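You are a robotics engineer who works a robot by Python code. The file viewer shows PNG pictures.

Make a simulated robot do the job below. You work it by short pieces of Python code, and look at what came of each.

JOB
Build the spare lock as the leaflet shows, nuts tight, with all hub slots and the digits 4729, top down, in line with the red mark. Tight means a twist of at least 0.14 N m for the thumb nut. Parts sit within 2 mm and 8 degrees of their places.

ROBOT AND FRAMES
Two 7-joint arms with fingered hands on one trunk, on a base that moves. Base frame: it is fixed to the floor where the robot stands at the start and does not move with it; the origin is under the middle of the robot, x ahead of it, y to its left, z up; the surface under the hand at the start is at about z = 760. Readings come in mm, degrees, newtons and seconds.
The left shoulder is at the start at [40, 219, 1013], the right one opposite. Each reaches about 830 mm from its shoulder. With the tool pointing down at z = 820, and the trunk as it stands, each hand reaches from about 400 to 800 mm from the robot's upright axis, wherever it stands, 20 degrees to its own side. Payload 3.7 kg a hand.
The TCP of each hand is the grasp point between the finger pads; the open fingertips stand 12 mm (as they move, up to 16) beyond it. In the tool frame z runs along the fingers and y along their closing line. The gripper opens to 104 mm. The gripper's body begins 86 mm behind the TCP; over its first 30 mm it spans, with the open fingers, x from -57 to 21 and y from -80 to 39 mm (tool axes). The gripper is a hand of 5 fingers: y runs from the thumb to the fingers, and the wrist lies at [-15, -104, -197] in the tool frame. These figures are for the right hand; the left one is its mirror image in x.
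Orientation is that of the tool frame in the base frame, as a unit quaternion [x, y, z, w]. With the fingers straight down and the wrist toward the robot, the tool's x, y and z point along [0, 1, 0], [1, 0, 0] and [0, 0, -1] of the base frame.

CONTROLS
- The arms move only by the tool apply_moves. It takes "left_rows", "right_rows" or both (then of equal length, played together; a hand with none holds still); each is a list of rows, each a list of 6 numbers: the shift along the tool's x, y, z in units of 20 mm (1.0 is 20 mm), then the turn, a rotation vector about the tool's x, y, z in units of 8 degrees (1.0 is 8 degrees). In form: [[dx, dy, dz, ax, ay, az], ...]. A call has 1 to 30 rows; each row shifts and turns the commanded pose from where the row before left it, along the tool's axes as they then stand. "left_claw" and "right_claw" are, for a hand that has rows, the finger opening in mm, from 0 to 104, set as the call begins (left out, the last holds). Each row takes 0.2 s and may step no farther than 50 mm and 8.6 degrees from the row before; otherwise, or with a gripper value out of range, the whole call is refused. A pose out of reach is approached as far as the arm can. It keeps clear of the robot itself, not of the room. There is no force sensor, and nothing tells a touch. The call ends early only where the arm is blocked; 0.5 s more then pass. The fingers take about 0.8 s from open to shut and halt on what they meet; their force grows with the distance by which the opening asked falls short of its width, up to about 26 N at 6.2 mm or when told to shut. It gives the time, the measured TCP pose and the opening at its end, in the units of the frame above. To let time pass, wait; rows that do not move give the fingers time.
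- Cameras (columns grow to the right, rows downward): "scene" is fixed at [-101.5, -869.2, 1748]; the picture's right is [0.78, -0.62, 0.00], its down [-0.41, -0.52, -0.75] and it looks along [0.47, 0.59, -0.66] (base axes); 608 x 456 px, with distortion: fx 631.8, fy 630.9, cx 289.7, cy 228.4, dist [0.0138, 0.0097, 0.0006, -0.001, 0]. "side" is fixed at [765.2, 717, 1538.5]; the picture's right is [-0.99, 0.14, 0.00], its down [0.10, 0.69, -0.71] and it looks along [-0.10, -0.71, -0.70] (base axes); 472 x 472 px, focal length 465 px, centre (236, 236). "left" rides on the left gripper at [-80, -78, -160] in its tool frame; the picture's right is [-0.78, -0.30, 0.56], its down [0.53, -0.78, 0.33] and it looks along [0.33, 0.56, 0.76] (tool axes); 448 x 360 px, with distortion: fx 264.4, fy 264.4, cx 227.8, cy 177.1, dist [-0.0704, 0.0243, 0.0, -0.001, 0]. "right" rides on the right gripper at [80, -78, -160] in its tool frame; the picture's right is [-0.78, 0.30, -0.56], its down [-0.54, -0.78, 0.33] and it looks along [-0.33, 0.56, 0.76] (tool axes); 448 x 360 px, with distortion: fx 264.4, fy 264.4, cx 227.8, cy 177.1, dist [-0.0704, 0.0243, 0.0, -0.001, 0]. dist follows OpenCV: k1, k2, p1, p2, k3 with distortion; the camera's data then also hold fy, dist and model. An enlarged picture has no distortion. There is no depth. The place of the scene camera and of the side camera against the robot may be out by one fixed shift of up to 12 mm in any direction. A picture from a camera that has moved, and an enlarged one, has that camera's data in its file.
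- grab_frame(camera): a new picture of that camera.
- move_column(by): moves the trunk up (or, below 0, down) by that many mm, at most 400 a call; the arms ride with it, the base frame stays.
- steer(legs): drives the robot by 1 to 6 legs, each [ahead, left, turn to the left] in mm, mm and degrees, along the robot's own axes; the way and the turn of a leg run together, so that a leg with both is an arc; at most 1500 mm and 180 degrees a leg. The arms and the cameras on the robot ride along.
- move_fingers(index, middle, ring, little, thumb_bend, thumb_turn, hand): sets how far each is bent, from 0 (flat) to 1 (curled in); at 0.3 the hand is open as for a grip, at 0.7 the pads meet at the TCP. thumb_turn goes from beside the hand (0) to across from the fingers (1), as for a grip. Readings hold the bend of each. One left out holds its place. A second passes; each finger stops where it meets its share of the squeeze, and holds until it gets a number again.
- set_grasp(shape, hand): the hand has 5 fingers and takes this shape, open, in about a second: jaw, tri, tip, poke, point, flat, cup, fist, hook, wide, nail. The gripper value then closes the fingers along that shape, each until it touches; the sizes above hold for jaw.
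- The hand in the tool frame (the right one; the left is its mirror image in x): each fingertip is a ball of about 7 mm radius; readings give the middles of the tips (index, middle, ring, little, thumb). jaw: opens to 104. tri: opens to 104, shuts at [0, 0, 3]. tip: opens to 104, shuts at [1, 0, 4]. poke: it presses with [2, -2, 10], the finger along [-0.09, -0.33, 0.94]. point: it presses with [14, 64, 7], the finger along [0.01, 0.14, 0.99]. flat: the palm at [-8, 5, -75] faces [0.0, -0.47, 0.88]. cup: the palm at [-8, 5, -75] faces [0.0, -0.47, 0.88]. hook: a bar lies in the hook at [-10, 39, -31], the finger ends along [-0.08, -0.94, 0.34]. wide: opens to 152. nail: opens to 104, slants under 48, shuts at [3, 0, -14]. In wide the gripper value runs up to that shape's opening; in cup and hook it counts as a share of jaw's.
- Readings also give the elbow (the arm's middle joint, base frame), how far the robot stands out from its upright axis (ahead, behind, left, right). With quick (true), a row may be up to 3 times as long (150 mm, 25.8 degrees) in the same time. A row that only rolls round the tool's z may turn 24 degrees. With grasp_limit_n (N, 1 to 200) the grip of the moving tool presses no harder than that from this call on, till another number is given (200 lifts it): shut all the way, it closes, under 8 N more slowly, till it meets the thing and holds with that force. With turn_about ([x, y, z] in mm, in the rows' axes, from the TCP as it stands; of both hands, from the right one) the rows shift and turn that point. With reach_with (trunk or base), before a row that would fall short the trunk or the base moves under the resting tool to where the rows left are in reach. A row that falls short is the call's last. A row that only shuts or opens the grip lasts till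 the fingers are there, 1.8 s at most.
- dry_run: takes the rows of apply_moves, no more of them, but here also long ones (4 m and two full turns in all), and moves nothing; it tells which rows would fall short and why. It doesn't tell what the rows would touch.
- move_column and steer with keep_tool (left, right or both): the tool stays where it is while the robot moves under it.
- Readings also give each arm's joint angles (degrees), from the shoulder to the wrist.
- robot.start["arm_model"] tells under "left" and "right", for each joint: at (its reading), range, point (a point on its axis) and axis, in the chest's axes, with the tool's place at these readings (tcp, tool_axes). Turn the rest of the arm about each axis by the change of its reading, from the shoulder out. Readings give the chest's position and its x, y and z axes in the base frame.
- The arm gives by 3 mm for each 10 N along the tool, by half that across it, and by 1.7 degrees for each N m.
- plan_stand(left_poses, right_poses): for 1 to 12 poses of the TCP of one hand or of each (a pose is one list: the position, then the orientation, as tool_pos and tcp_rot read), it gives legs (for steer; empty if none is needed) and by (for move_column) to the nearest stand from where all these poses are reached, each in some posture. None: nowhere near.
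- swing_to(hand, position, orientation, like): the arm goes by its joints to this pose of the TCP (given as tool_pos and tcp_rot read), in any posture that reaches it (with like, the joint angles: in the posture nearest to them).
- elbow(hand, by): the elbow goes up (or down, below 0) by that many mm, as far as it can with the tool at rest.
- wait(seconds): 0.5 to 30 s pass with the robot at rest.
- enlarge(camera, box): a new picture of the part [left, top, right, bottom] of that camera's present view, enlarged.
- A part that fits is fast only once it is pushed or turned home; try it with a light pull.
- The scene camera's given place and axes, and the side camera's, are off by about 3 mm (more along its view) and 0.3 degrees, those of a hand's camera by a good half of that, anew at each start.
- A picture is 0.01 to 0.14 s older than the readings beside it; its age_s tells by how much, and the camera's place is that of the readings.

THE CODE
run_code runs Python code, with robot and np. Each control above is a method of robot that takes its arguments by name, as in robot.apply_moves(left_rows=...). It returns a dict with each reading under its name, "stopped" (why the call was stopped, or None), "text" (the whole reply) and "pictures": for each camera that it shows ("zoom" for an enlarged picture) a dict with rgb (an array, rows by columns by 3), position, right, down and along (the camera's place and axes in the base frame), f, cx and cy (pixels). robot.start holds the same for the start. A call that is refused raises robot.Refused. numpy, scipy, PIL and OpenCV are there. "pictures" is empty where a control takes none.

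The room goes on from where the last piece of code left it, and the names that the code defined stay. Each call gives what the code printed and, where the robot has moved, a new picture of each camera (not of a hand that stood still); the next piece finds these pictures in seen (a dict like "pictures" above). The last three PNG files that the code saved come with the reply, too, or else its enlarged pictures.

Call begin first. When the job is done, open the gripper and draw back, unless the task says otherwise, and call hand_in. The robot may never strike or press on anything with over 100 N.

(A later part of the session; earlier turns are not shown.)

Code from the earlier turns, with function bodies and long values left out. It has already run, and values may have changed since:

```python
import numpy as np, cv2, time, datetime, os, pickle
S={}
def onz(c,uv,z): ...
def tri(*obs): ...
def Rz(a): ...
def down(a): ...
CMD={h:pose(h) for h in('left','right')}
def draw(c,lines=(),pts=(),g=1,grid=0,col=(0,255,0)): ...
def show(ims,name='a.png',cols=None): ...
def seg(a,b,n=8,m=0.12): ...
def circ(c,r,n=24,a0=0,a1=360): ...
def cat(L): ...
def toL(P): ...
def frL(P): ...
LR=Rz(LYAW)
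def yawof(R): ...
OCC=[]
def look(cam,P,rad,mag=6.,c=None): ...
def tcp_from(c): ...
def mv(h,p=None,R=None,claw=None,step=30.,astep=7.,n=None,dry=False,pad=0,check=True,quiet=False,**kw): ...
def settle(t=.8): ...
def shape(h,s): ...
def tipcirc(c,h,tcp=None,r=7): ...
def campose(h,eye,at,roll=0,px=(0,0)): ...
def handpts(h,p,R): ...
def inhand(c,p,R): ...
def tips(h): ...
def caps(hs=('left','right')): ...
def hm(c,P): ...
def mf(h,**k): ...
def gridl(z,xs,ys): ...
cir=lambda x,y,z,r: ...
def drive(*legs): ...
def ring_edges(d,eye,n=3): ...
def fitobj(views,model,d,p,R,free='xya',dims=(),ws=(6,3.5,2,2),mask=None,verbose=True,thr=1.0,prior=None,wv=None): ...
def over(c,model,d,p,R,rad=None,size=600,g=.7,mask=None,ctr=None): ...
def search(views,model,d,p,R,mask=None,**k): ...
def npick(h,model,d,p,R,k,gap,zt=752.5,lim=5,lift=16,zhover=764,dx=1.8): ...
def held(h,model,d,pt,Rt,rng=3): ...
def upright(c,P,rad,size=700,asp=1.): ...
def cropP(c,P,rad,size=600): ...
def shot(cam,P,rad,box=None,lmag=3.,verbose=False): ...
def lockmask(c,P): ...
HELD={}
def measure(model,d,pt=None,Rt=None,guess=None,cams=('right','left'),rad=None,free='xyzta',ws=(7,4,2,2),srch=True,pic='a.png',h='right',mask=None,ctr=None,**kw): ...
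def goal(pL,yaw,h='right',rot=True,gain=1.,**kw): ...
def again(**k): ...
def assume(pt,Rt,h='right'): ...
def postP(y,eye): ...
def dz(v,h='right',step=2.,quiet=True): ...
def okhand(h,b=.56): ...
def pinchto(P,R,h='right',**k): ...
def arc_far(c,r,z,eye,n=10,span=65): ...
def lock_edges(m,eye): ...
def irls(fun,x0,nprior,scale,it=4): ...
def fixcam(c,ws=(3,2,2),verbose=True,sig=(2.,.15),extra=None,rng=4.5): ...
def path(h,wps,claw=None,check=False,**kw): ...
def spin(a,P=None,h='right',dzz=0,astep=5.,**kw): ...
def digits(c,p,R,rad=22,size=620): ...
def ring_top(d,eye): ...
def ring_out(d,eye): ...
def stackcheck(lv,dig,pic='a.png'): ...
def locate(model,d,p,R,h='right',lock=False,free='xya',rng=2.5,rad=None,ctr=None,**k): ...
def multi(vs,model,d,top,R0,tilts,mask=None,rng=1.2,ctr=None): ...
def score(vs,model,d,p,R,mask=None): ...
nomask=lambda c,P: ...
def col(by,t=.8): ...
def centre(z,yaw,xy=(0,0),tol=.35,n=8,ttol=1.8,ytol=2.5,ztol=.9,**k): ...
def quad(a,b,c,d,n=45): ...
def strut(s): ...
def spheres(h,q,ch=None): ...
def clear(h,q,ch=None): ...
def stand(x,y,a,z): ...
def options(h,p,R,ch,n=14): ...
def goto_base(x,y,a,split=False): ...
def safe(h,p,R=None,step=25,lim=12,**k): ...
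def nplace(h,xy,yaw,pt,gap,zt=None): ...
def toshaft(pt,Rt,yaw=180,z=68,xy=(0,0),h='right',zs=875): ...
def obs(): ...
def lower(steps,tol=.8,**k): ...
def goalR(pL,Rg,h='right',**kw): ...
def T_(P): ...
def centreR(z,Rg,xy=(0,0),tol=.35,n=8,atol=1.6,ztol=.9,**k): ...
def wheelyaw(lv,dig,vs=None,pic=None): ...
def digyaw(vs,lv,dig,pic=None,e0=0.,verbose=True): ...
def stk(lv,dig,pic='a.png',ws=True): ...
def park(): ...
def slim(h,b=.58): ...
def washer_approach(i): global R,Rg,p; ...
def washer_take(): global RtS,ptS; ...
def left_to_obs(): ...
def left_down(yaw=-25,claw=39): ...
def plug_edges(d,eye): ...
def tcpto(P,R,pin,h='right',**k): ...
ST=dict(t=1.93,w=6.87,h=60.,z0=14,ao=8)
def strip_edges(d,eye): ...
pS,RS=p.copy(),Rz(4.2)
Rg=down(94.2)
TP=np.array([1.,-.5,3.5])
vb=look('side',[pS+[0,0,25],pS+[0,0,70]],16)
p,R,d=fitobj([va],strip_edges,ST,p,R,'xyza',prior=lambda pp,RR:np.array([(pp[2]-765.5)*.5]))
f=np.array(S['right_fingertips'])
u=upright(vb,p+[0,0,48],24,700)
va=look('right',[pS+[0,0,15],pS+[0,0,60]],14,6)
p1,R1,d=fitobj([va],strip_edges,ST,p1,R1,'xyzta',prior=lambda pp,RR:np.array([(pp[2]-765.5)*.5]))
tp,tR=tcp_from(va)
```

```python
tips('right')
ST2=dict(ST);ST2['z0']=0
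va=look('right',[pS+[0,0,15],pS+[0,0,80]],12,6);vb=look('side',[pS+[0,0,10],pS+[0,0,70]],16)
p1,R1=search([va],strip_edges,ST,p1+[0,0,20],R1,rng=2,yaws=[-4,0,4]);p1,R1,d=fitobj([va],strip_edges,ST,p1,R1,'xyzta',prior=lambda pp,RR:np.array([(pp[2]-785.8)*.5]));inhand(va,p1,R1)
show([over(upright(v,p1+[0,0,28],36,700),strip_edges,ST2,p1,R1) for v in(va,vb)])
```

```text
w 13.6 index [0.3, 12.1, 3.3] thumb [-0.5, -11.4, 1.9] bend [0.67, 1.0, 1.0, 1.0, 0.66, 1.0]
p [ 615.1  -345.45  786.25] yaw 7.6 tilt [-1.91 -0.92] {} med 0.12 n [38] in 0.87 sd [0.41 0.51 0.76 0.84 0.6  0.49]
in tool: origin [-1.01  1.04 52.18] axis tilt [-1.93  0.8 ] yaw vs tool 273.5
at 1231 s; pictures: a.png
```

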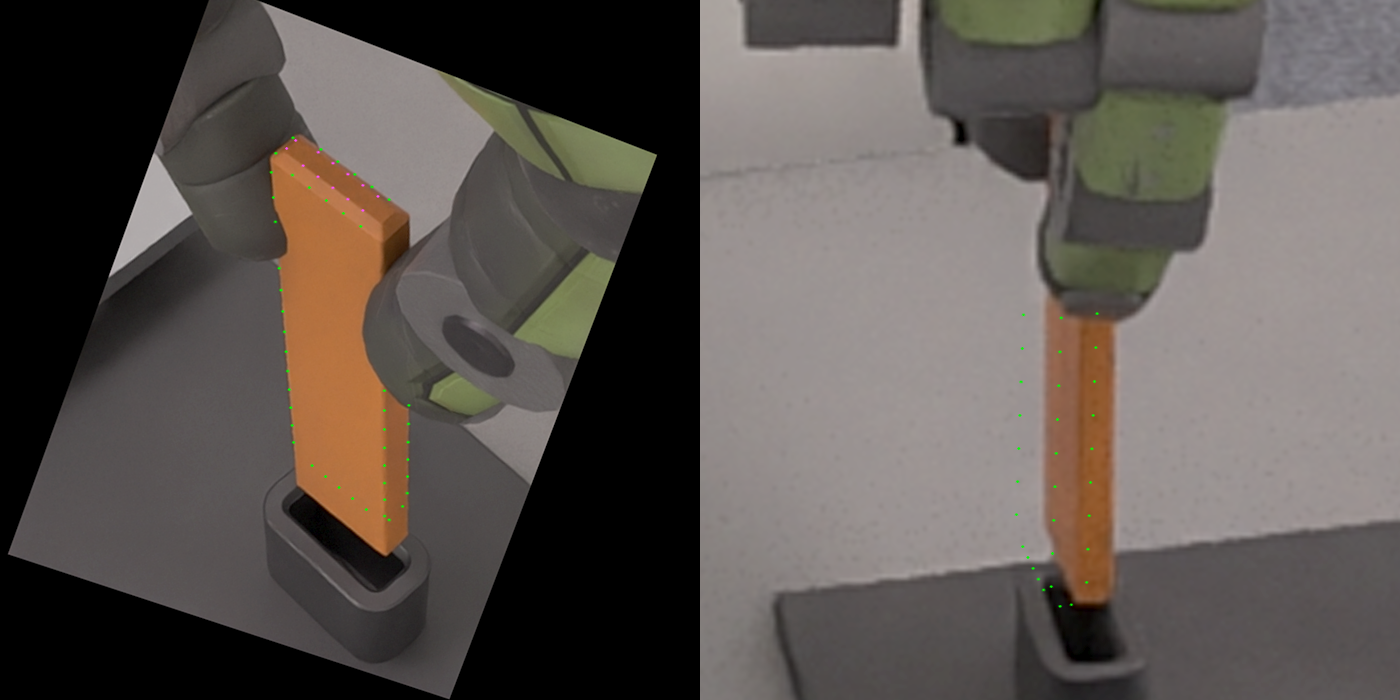

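```python
ST2.update(h=63.);ptT,RtT=inhand(va,p1-R1@[0,0,3],R1)
mv('right',CMD['right'][0]*[1,1,0]+[0,0,930],step=12,quiet=True);mv('right',[590,-200,935],step=20,quiet=True)
col(1021-S['chest position'][2]);mv('right',[590,-200,935],quiet=True);drive([-69,0,0])
ptT=np.array([.3,.2,56]);RtT=down(94.2).T@Rz(6)
toshaft(ptT,RtT,yaw=0,z=56,xy=(23,0),zs=930);obs();settle(1)
KS=dict(rad=34,ctr=[0,0,30])
p,R=measure(strip_edges,ST2,ptT,RtT,pic=None,**KS);vs=HELD['vs']
p,R,d=fitobj(vs,strip_edges,ST2,p,R,'xyzta',('h',),ws=(14,10,6,3,2),mask=lockmask)
show([over(upright(v,p+[0,0,30],38,700),strip_edges,d,p,R,mask=lockmask) for v in vs]);print(toL(p))
```

```text
in tool: origin [-1.11  1.08 55.18] axis tilt [-1.93  0.8 ] yaw vs tool 273.5
col -27.200000000000045 chest [73.1, 3.4, 1018.4]
base [1.2, 3.0, 0.5] stands [590.0, 417.0, 587.0, 490.0] chest [2.9, 1.4, 1019.5] L [420.8, 276.3, 954.5] R [522.4, -198.7, 935.1]
right at [516.5 -25.9 892.9] err [-1.64 -0.21 -2.53] ang [-0.12  0.11  0.25] w 12.5 q [102  27 -96  76 128 -66 -49]
left at [508.5 108.6 882.6] err [-0.66  0.28  0.58] ang [-0.15  0.06  0.17] w 0.0 q [ 36  50 -33 109 112 -36 -72]
LOCK pos [21.23 -2.72 56.6 ] yaw 358.1 tilt [-0.68  1.77] | tool [ 0.52 -1.64 54.92] | tcp-cmd [-1.46 -1.04 -0.48]
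p [516.24 -28.37 840.87] yaw 2.2 tilt [-0.78  1.81] {'h': 62.13} med 0.37 n [56, 55] in 0.77 sd [0.02 0.03 0.07 0.09 0.06 0.18 0.09]
[21.2  -2.75 57.43]
at 1249 s; pictures: scene, right, left, side, a.png
```

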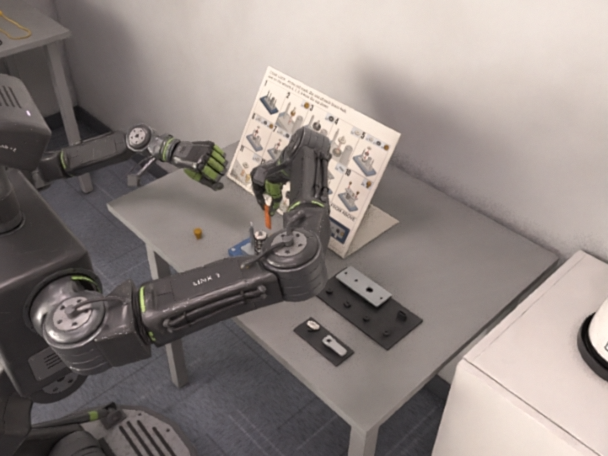

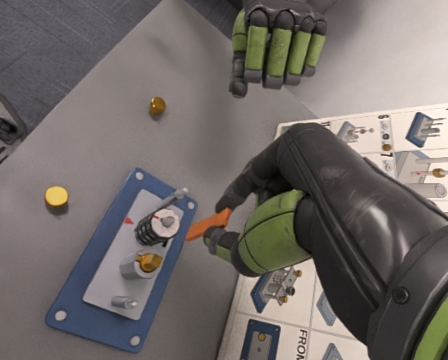

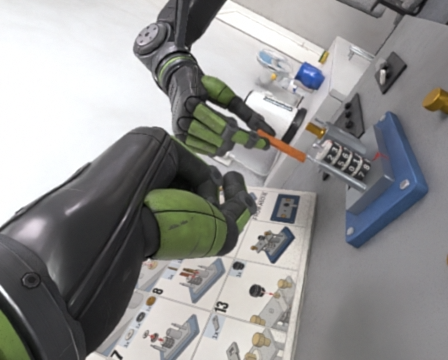

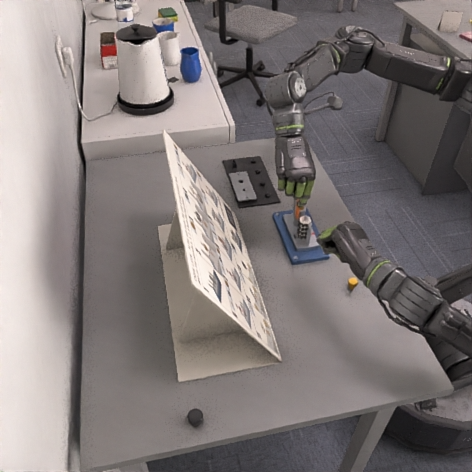

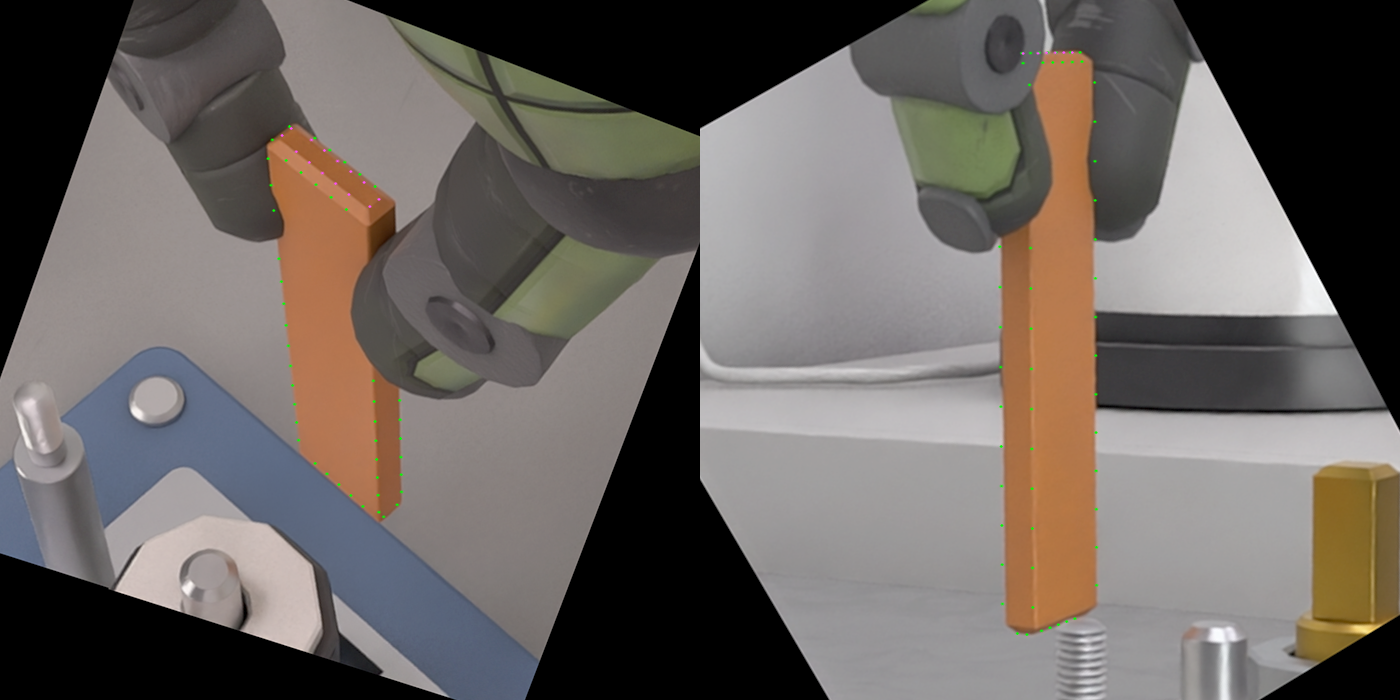

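```python
ST2.update(h=62.1);again(pic=None,**KS)
goal([22,0,56],0,step=2,quiet=True);goal([22,0,22],0,step=4,quiet=True);settle();again(srch=False,pic=None,**KS)
goal([21.1,0,3],0,step=3,quiet=True);settle();again(srch=False,pic=None,**KS)
ok=centre(2.2,0,xy=(21.03,0),tol=.4,ttol=.9,ytol=1.6,**KS);print(ok)
vs=HELD['vs'];sl=frL(np.array([[18.84,-7.17,0],[23.23,-7.17,0],[23.23,7.17,0],[18.84,7.17,0],[18.84,-7.17,0]]))
show([draw(upright(v,frL([21,0,4]),14,620),[sl],g=.7) for v in vs],'b.png')
```

```text
LOCK pos [21.18 -2.77 57.47] yaw 358.1 tilt [-0.65  1.82] | tool [ 0.58 -1.69 53.98] | tcp-cmd [-1.45 -1.05 -0.55]
LOCK pos [22.    0.67 22.26] yaw 0.6 tilt [0.37 0.1 ] | tool [ 0.83 -2.01 53.96] | tcp-cmd [-1.11 -0.13 -0.31]
LOCK pos [21.18 -0.24  2.84] yaw 1.0 tilt [-0.2   0.12] | tool [ 0.76 -2.22 54.13] | tcp-cmd [-1.33 -0.08 -0.29]
True
at 1256 s; pictures: scene, right, side, b.png
```

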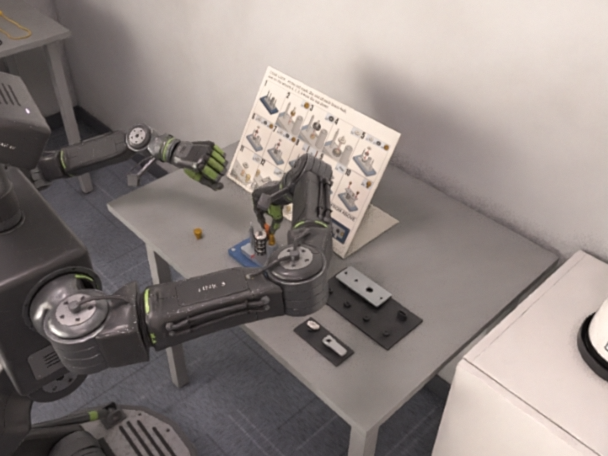

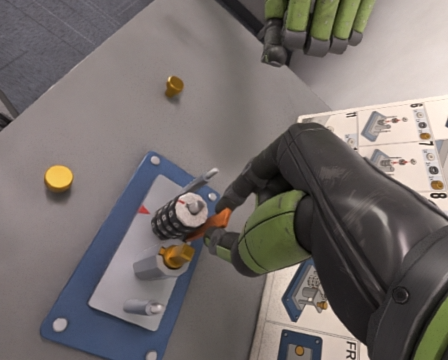

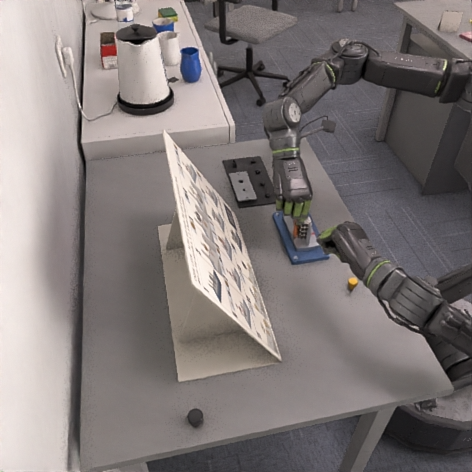

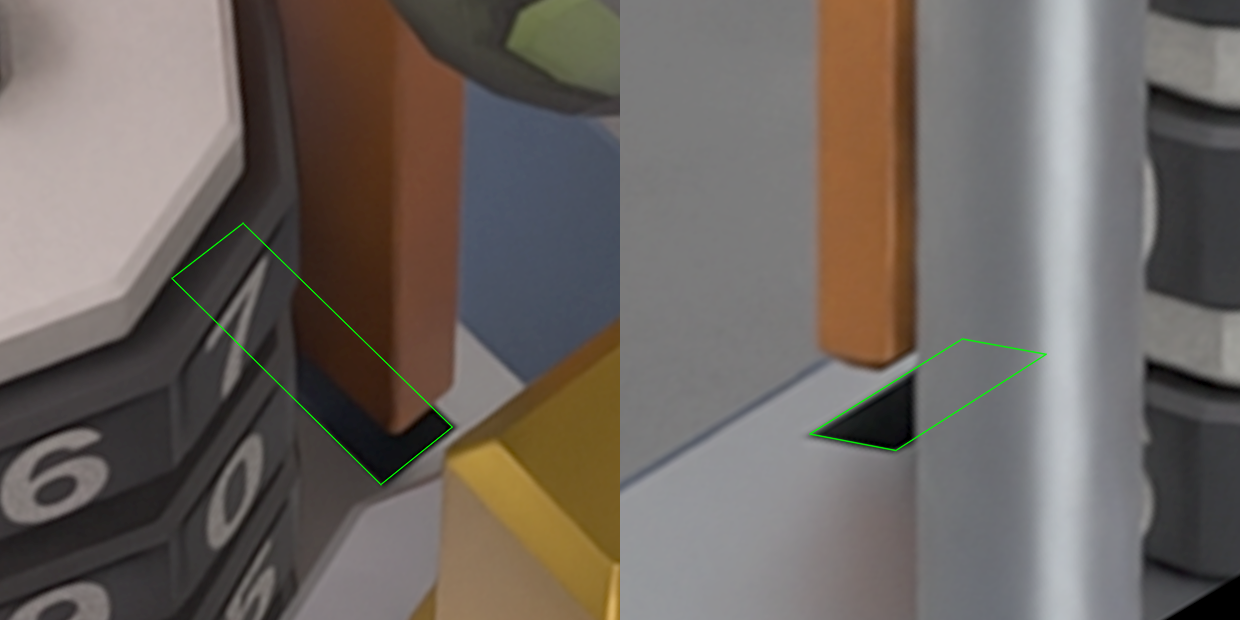

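```python
lm2=lambda c,P:lockmask(c,P)&(toL(P)[:,2]>.6)
print(lower([4.5,5,4],tol=1.2,mask=lm2,**KS))
```

```text
col -4.5 chest [5.6, 3.3, 1014.6]
LOCK pos [21.05 -0.26 -1.56] yaw 1.1 tilt [ 0.1  -0.48] | tool [ 1.03 -1.72 54.18] | tcp-cmd [-1.14 -0.62 -0.16]
col -5 chest [3.8, 2.5, 1009.8]
LOCK pos [21.18 -0.4  -5.98] yaw 360.0 tilt [-0.4  -0.56] | tool [ 0.81 -1.75 53.65] | tcp-cmd [-1.25 -0.67 -0.1 ]
col -4 chest [4.2, 1.6, 1005.8]
LOCK pos [ 20.94  -0.32 -10.17] yaw 1.0 tilt [-0.05 -0.35] | tool [ 1.01 -1.92 53.86] | tcp-cmd [-1.26 -0.5  -0.08]
True
at 1260 s; pictures: scene, right, left, side, a.png
```

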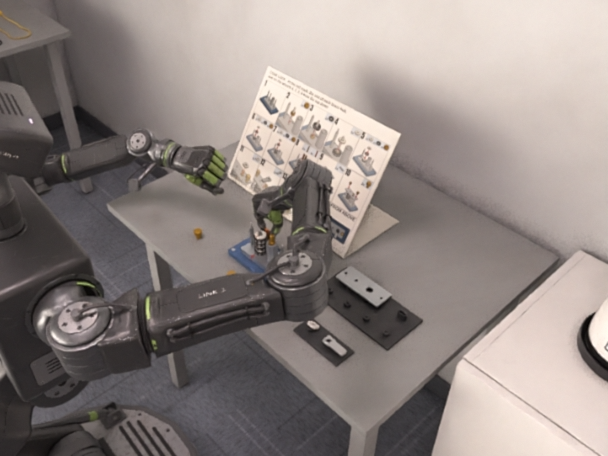

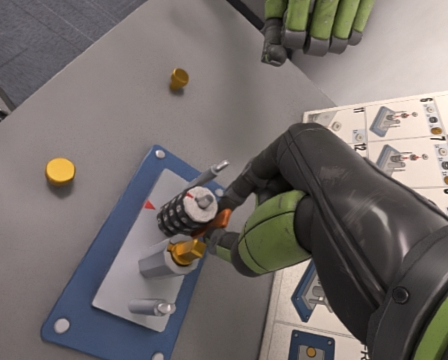

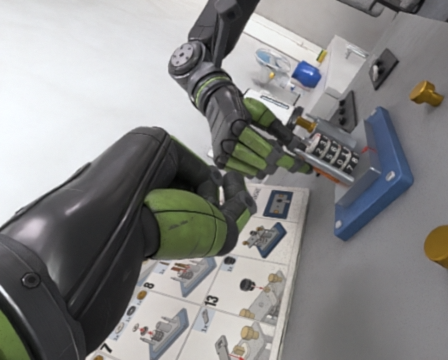

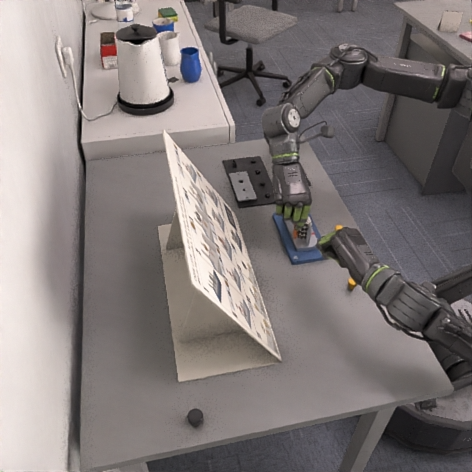

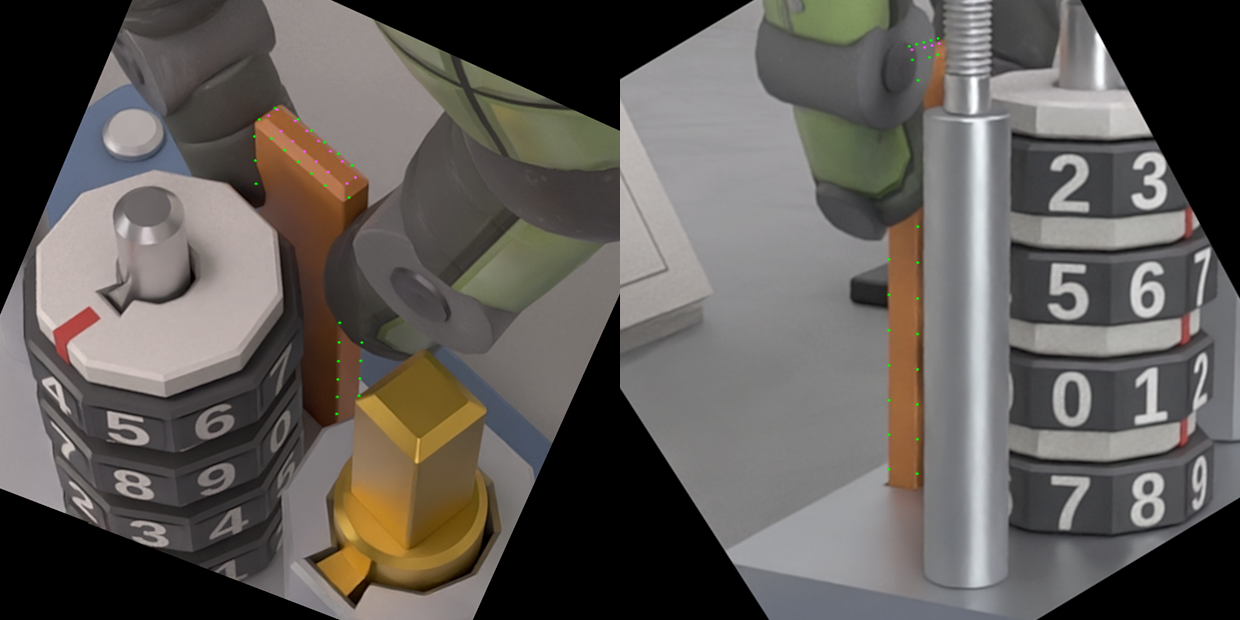

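```python
col(-1.5);mv('right',claw=22,grasp_limit_n=200,quiet=True);settle(1);col(1021-S['chest position'][2]);dz(22,step=5);settle()
p,R=measure(strip_edges,ST2,guess=(frL([21.03,0,-12]),LR),srch=False,ws=(9,6,4,2,2),mask=lm2,rad=32,ctr=[-8,0,40])
print('top',toL(p+R@[0,0,62.1]))
for l in range(4):digyaw(HELD['vs'],l,[9,2,7,4][l])
```

```text
col -1.5 chest [4.1, 1.6, 1005.8]
col 15.200000000000045 chest [4.0, 2.7, 1019.1]
LOCK pos [ 21.14  -0.14 -12.04] yaw 0.2 tilt [ 0.09 -0.08] | tool [ 1.11 -2.74 91.29] | tcp-cmd [-0.71 -0.68 -0.22]
top [21.23 -0.22 50.06]
wheel 0 digit 9 off 0.1 xy [-0. -0.] faces 2 res [-0.  0.]
wheel 1 digit 2 off 1.5 xy [0.53 0.01] faces 4 res [-0.01  0.06  0.21 -0.26]
wheel 2 digit 7 off -0.8 xy [ 0.22 -0.01] faces 4 res [-0.    0.03  0.06 -0.09]
wheel 3 digit 4 off 0.0 xy [ 0.47 -0.02] faces 4 res [ 0.08 -0.02 -0.06 -0.01]
at 1268 s; pictures: scene, right, left, side, a.png
```

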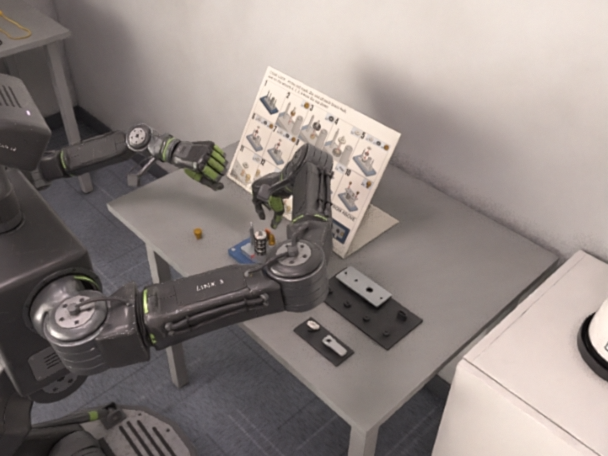

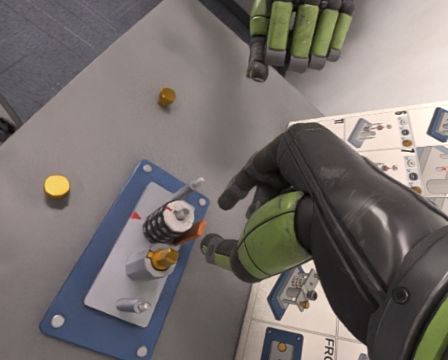

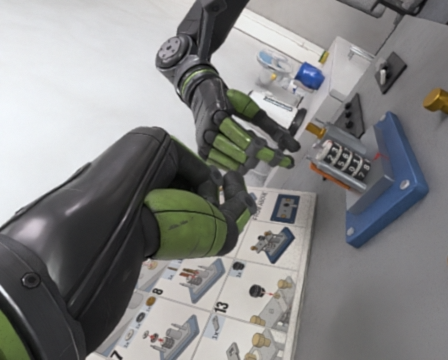

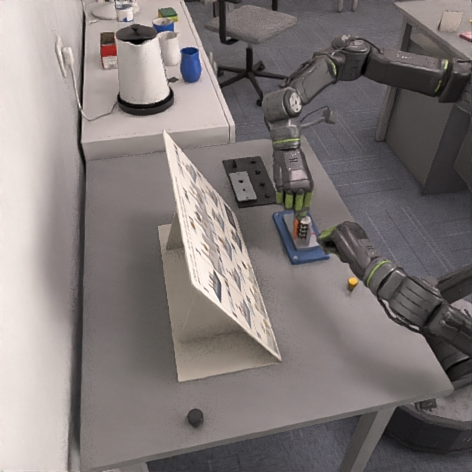

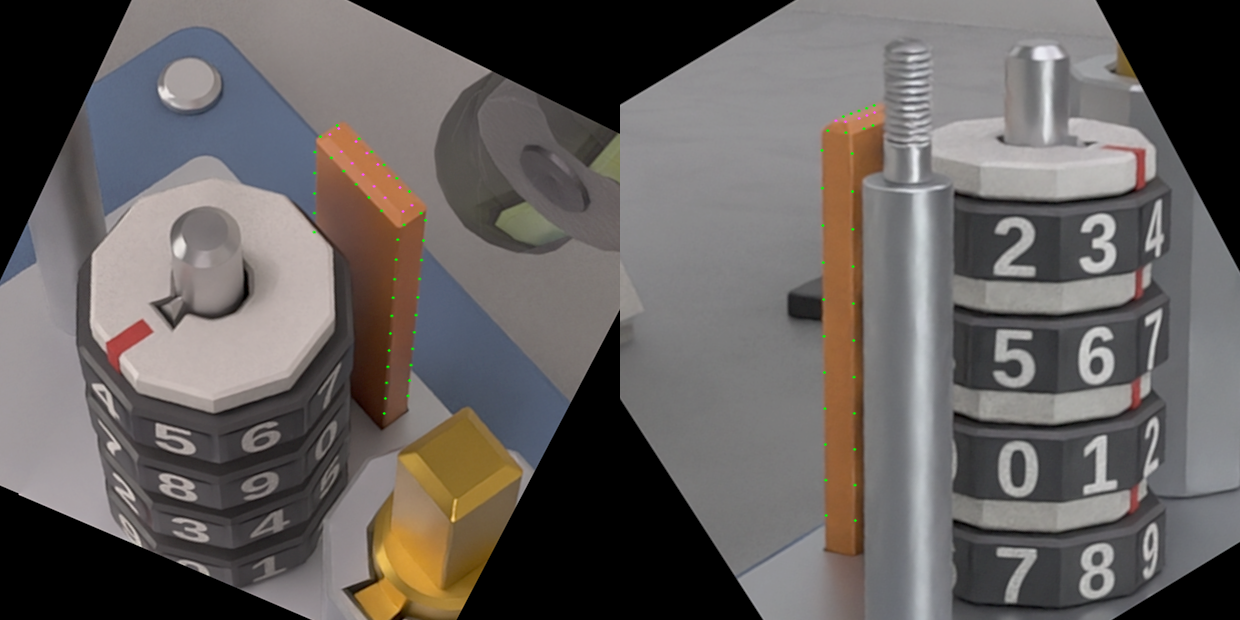

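```python
OCC[:]=[(0,0,13.8,0,44.4),(0,0,12.3,44,48.6),(0,-38,6.9,50,54),(0,-38,4.6,54,72),(21,4.5,2.4,0,50),(21,-4.5,2.4,0,50),(21,0,2.4,0,50)]
mv('right',CMD['right'][0]*[1,1,0]+[0,0,900],step=12,quiet=True)
mv('right',[560,-200,900],down(40),quiet=True);mv('right',[625,-275,850],down(4),claw=70,step=20);settle()
CV0=np.array([605,-240,775.]);box=[[575,-180,777],[635,-180,777],[575,-305,777],[640,-305,777]]
va=look('right',box,8,4);vb=look('side',box,10)
show([draw(upright(v,CV0,75,800),[],grid=50,g=.8) for v in(va,vb)])
```

```text
right at [ 624.8 -274.3  849. ] err [-0.2  0.7 -1. ] ang [ 0.08 -0.08  0.13] w 69.6 q [ 114   46 -122   83   86  -46   39]
at 1274 s; pictures: scene, right, side, a.png
```

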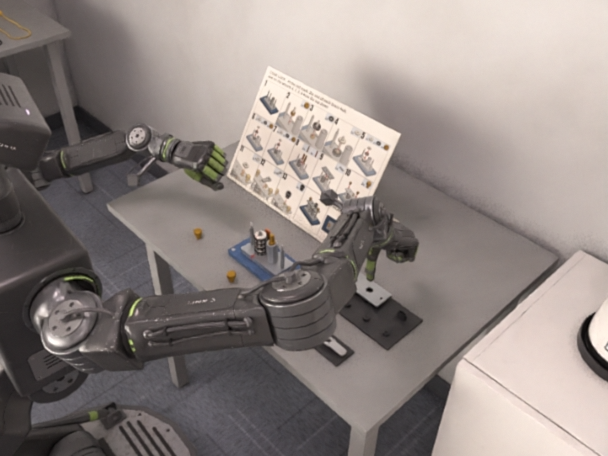

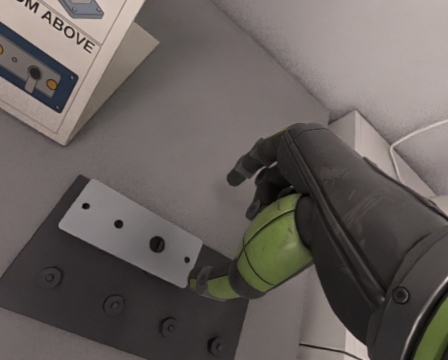

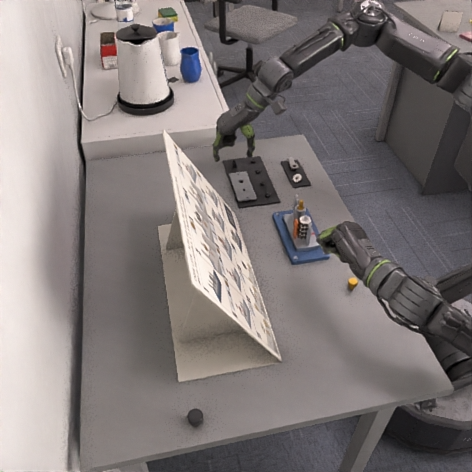

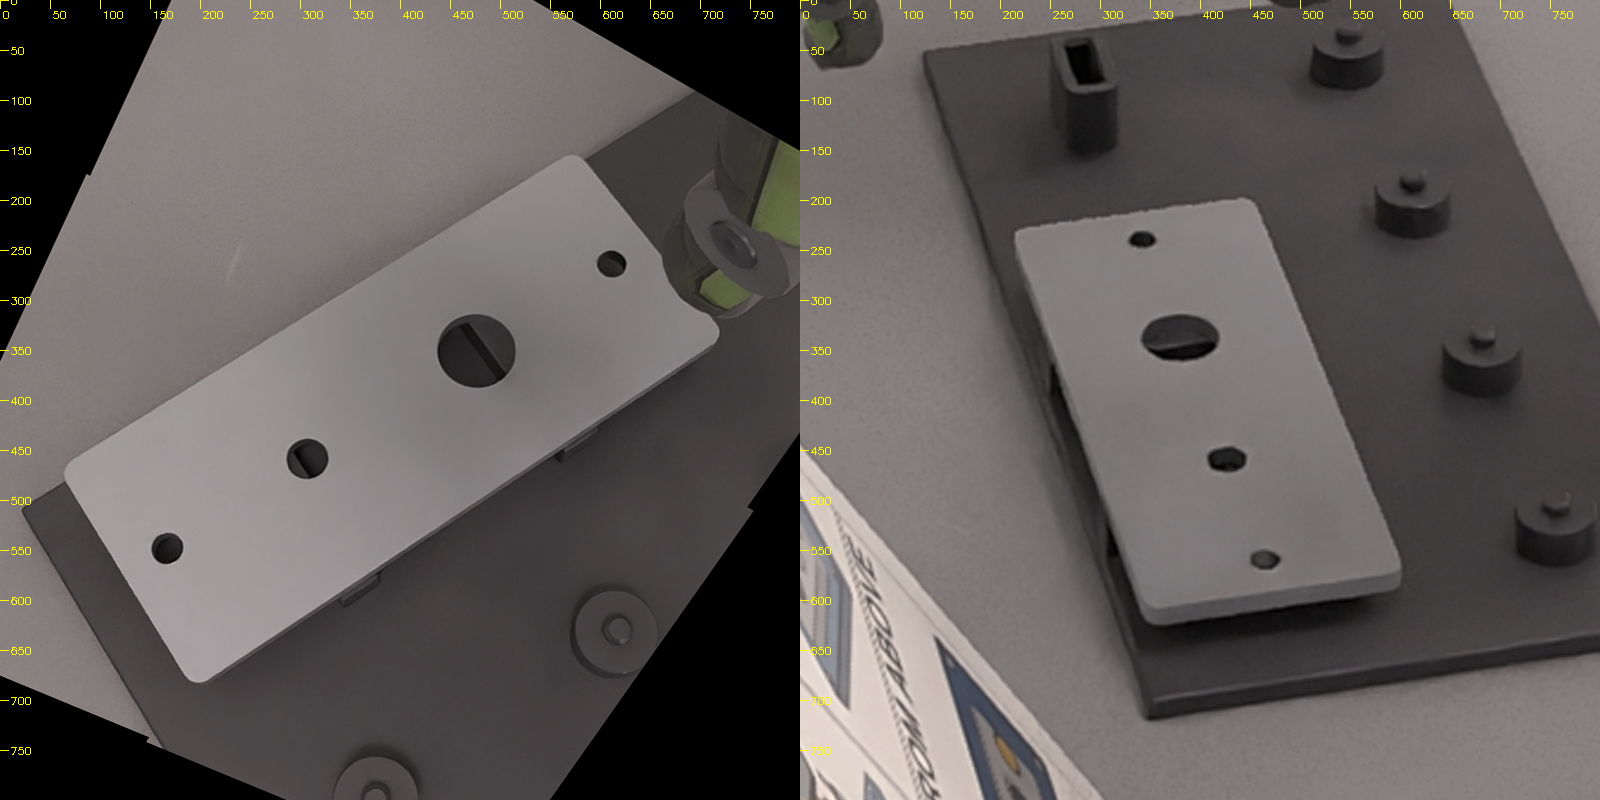

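```python
def cover_edges(d,eye):
    w,y0,y1,t=d['w'],d['y0'],d['y1'],d['h'];L=[];V=[]
    def add(sg,v=1.):L.append(sg);V.append(np.broadcast_to(np.array(v,float),len(sg[0])))
    up=eye[2]>t
    for a,b,n,vis in(([w,y0],[w,y1],22,eye[0]>w),([-w,y0],[-w,y1],22,eye[0]<-w),([-w,y0],[w,y0],9,eye[1]<y0),([-w,y1],[w,y1],9,eye[1]>y1)):
        m=.05 if n>10 else .12
        add(seg([*a,t],[*b,t],n,m),1.*(up or vis));add(seg([*a,0],[*b,0],n,m),1.*(vis or not up))
    for y,r in((30,d['r1']),(0,d['r2']),(-38,d['r3']),(-70,d['r1'])):
        add(circ([0,y,t],r,16 if r>5 else 10),1.*(eye[2]-t>.2*np.linalg.norm(eye[:2])))
    P,T=cat(L);return P,T,np.concatenate(V)
CV=dict(w=23.5,y0=-79.,y1=39.,h=4.,r1=2.75,r2=3.75,r3=7.3,ao=24)
u0,u1=[upright(v,CV0,75,800) for v in(va,vb)]
H=[tri((u0,a),(u1,b)) for a,b in(((167,548),(465,559)),((307,458),(427,459)),((476,351),(380,337)),((611,264),(342,239)))];print(H)
H=[onz(u0,a,776.5) for a in((167,548),(307,458),(476,351),(611,264))];print(H,np.linalg.norm(H[0]-H[3]))
p=H[1]-[0,0,4];R=Rz(np.degrees(np.arctan2(*(H[0]-H[3])[1::-1]))-90)
p,R,d=fitobj([va],cover_edges,CV,p,R,'xyza',('w','y0','y1','r1','r2','r3'),ws=(8,5,3,2,2))
show([over(u,cover_edges,d,p,R) for u in(u0,u1)])
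```

```text
[(array([ 601.02, -189.54,  776.82]), [0.02, 0.02]), (array([ 603.21, -219.32,  776.89]), [0.0, 0.0]), (array([ 605.94, -257.03,  777.  ]), [0.22, 0.22]), (array([ 608.38, -288.81,  777.04]), [0.27, 0.27])]
[array([ 601.09, -189.52,  776.5 ]), array([ 603.32, -219.35,  776.5 ]), array([ 605.88, -257.04,  776.5 ]), array([ 608.29, -288.85,  776.5 ])] 99.59821319615315
p [ 603.49 -219.39  771.8 ] yaw 4.2 tilt [0. 0.] {'w': 24.03, 'y0': -79.09, 'y1': 39.06, 'r1': 2.79, 'r2': 3.82, 'r3': 7.41} med 0.06 n [126] in 1.00 sd [0.05 0.04 0.17 0.02 0.02 0.08 0.06 0.03 0.04 0.03]
at 1274 s; pictures: a.png
```

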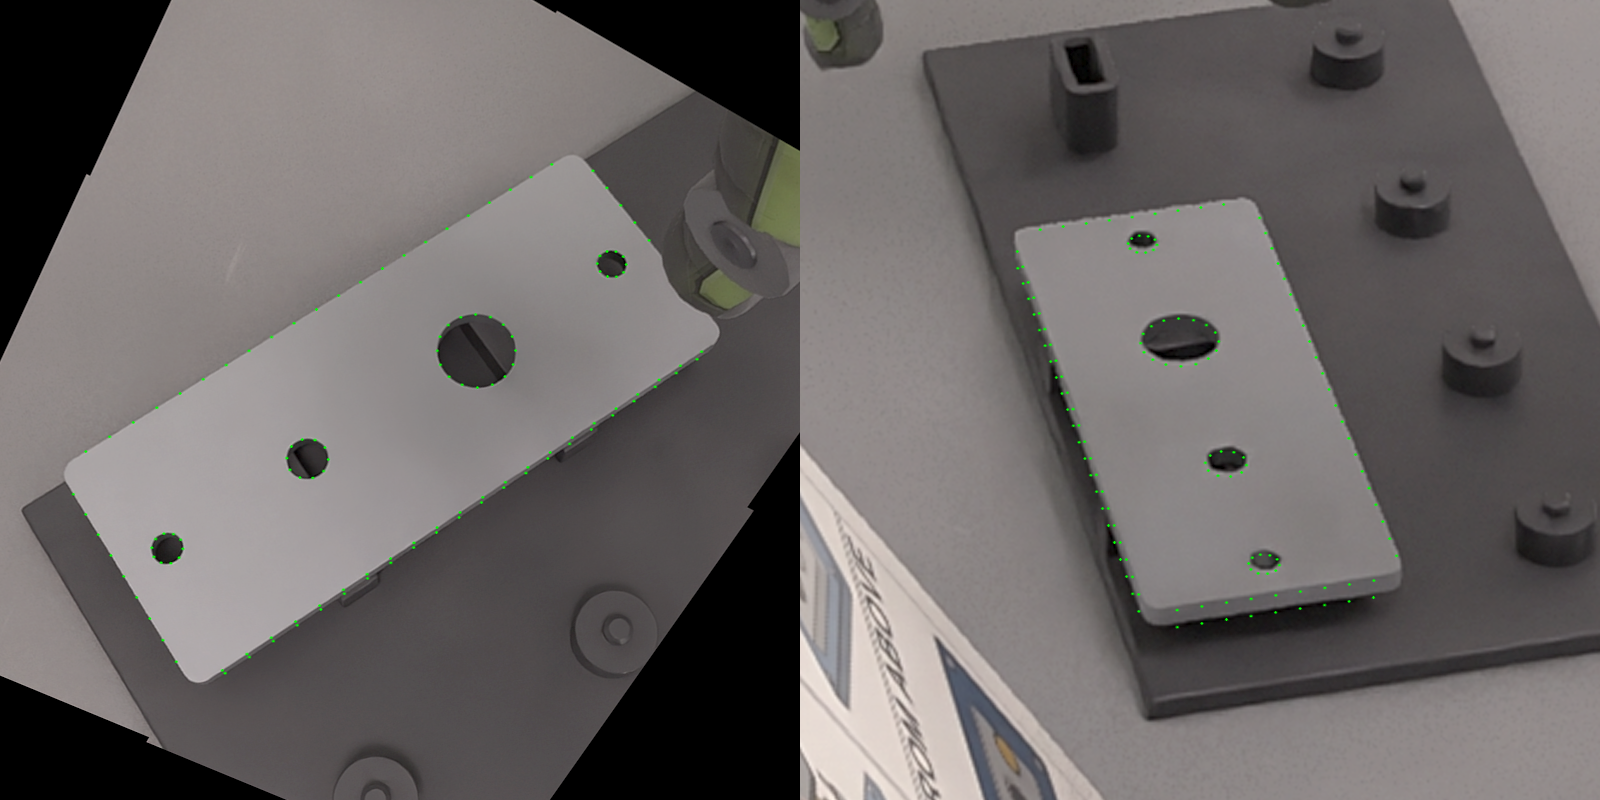

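```python
CV.update(w=24.,y0=-79.05,y1=39.05,r1=2.8,r2=3.8,r3=7.4);pV,RV=p.copy(),R.copy()
HELD['tp'],HELD['tR']=tcp_from(va)
shape('right','tri');mv('right',claw=60,grasp_limit_n=200,quiet=True);settle(1);print(S['right_width'],S['right_fingertips'],S['right_bend'])
Rg=down(yawof(RV));G0=pV+RV@[0,-19.6,2];TP=np.array([-1.,0,4.])
tcpto(G0+[0,0,40],Rg,TP,step=15,quiet=True);tcpto(G0+[0,0,12],Rg,TP,step=6,quiet=True);tcpto(G0,Rg,TP,step=3);settle()
va=look('right',[pV+RV@[x,y,4] for x in(-24,24) for y in(39,-79)],8,3)
p,R,_=fitobj([va],cover_edges,CV,pV,RV,'xyza',ws=(10,6,3,2,2));tp,tR=tcp_from(va);print('grip point in tool',tR.T@(p+R@[0,-19.6,2]-tp),S['right_fingertips'])
vb=look('side',G0,50);show([over(upright(va,G0,70,700),cover_edges,CV,p,R),upright(vb,G0,55,700)['rgb']])
```

```text
58.4 [[8.3, 37.0, 3.8], [-9.7, 36.9, 3.6], [-24.8, -7.0, -54.9], [-36.0, -7.8, -61.7], [-0.5, -37.4, 3.2]] [0.47, 0.47, 0.95, 0.96, 0.49, 0.99]
right at [ 605.6 -239.5  778. ] err [ 0.47 -0.28 -0.97] ang [ 0.09 -0.24  0.14] w 58.4 q [ 107   45 -123   90   71  -42   55]
p [ 603.33 -219.22  772.3 ] yaw 4.1 tilt [0. 0.] {} med 0.10 n [90] in 0.90 sd [0.06 0.04 0.12 0.05]
grip point in tool [ 0.05 -0.76  4.49] [[8.3, 37.0, 3.8], [-9.7, 36.9, 3.6], [-24.8, -7.0, -54.9], [-36.0, -7.8, -61.7], [-0.5, -37.4, 3.2]]
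at 1282 s; pictures: scene, right, side, a.png
```

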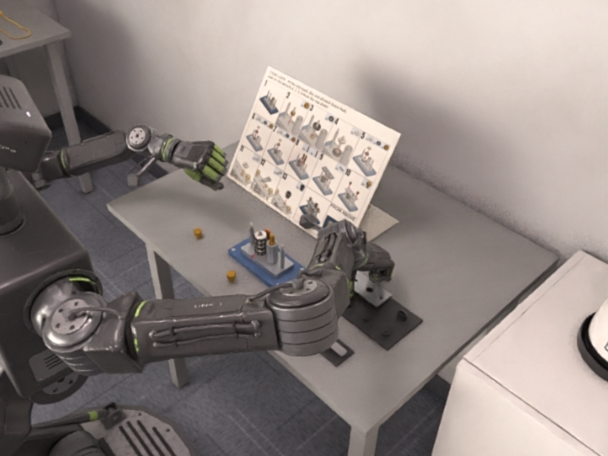

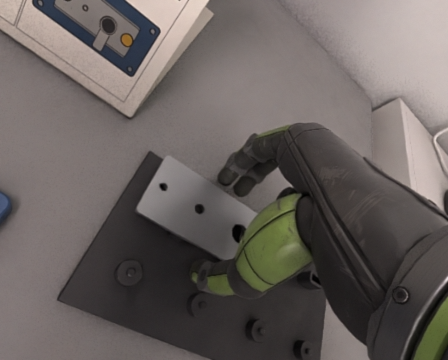

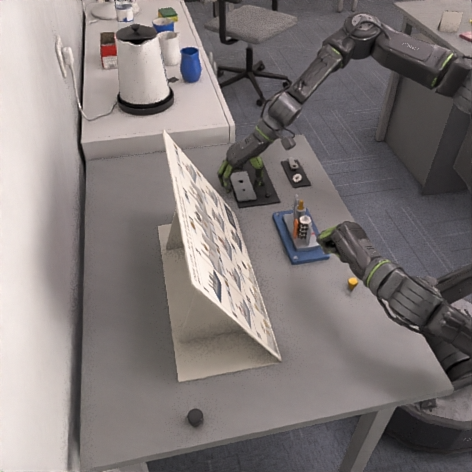

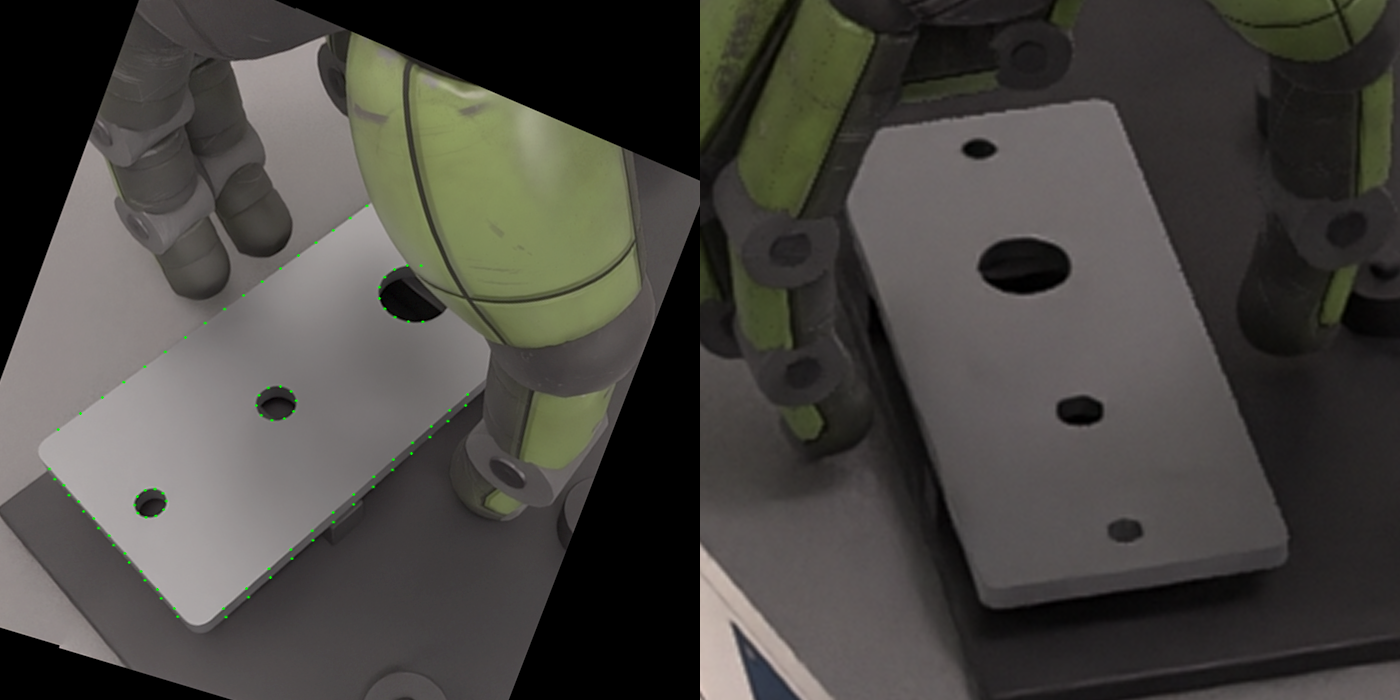

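```python
mv('right',CMD['right'][0]+Rg@[.5,-.5,1.2],quiet=True);settle(.6)
mv('right',claw=0,grasp_limit_n=12,quiet=True);settle(1.4);print(S['right_width'],S['right_fingertips'])
dz(12,step=3);settle();print(S['right_width'],S['right_fingertips'])
va=look('right',[pV+RV@[x,y,16] for x in(-24,24) for y in(39,-79)],8,3)
p,R=search([va],cover_edges,CV,p+[0,0,11],R,rng=2,step=.7,yaws=[-3,-1.5,0,1.5,3],zs=(-1.5,0,1.5));p,R,_=fitobj([va],cover_edges,CV,p,R,'xyzta',ws=(10,6,3,2,2));ptV,RtV=inhand(va,p,R)
vb=look('side',G0+[0,0,12],50);show([over(upright(va,G0+[0,0,12],70,700),cover_edges,CV,p,R),over(upright(vb,G0+[0,0,12],55,700),cover_edges,CV,p,R)])
```

```text
43.6 [[8.4, 28.2, 3.9], [-9.0, 28.3, 4.7], [-24.6, -4.7, -65.4], [-36.5, -5.4, -71.1], [-0.5, -29.6, 3.2]]
43.1 [[8.4, 28.2, 3.9], [-9.0, 28.3, 4.7], [-24.6, -4.7, -65.4], [-36.5, -5.4, -71.1], [-0.5, -29.6, 3.2]]
p [ 602.2  -219.99  783.53] yaw 4.0 tilt [-0.33  0.8 ] {} med 0.08 n [74] in 0.89 sd [0.13 0.07 0.25 0.25 0.28 0.12]
in tool: origin [18.59 -0.64  6.67] axis tilt [-0.79 -0.  ] yaw vs tool 359.6
at 1288 s; pictures: scene, right, side, a.png
```

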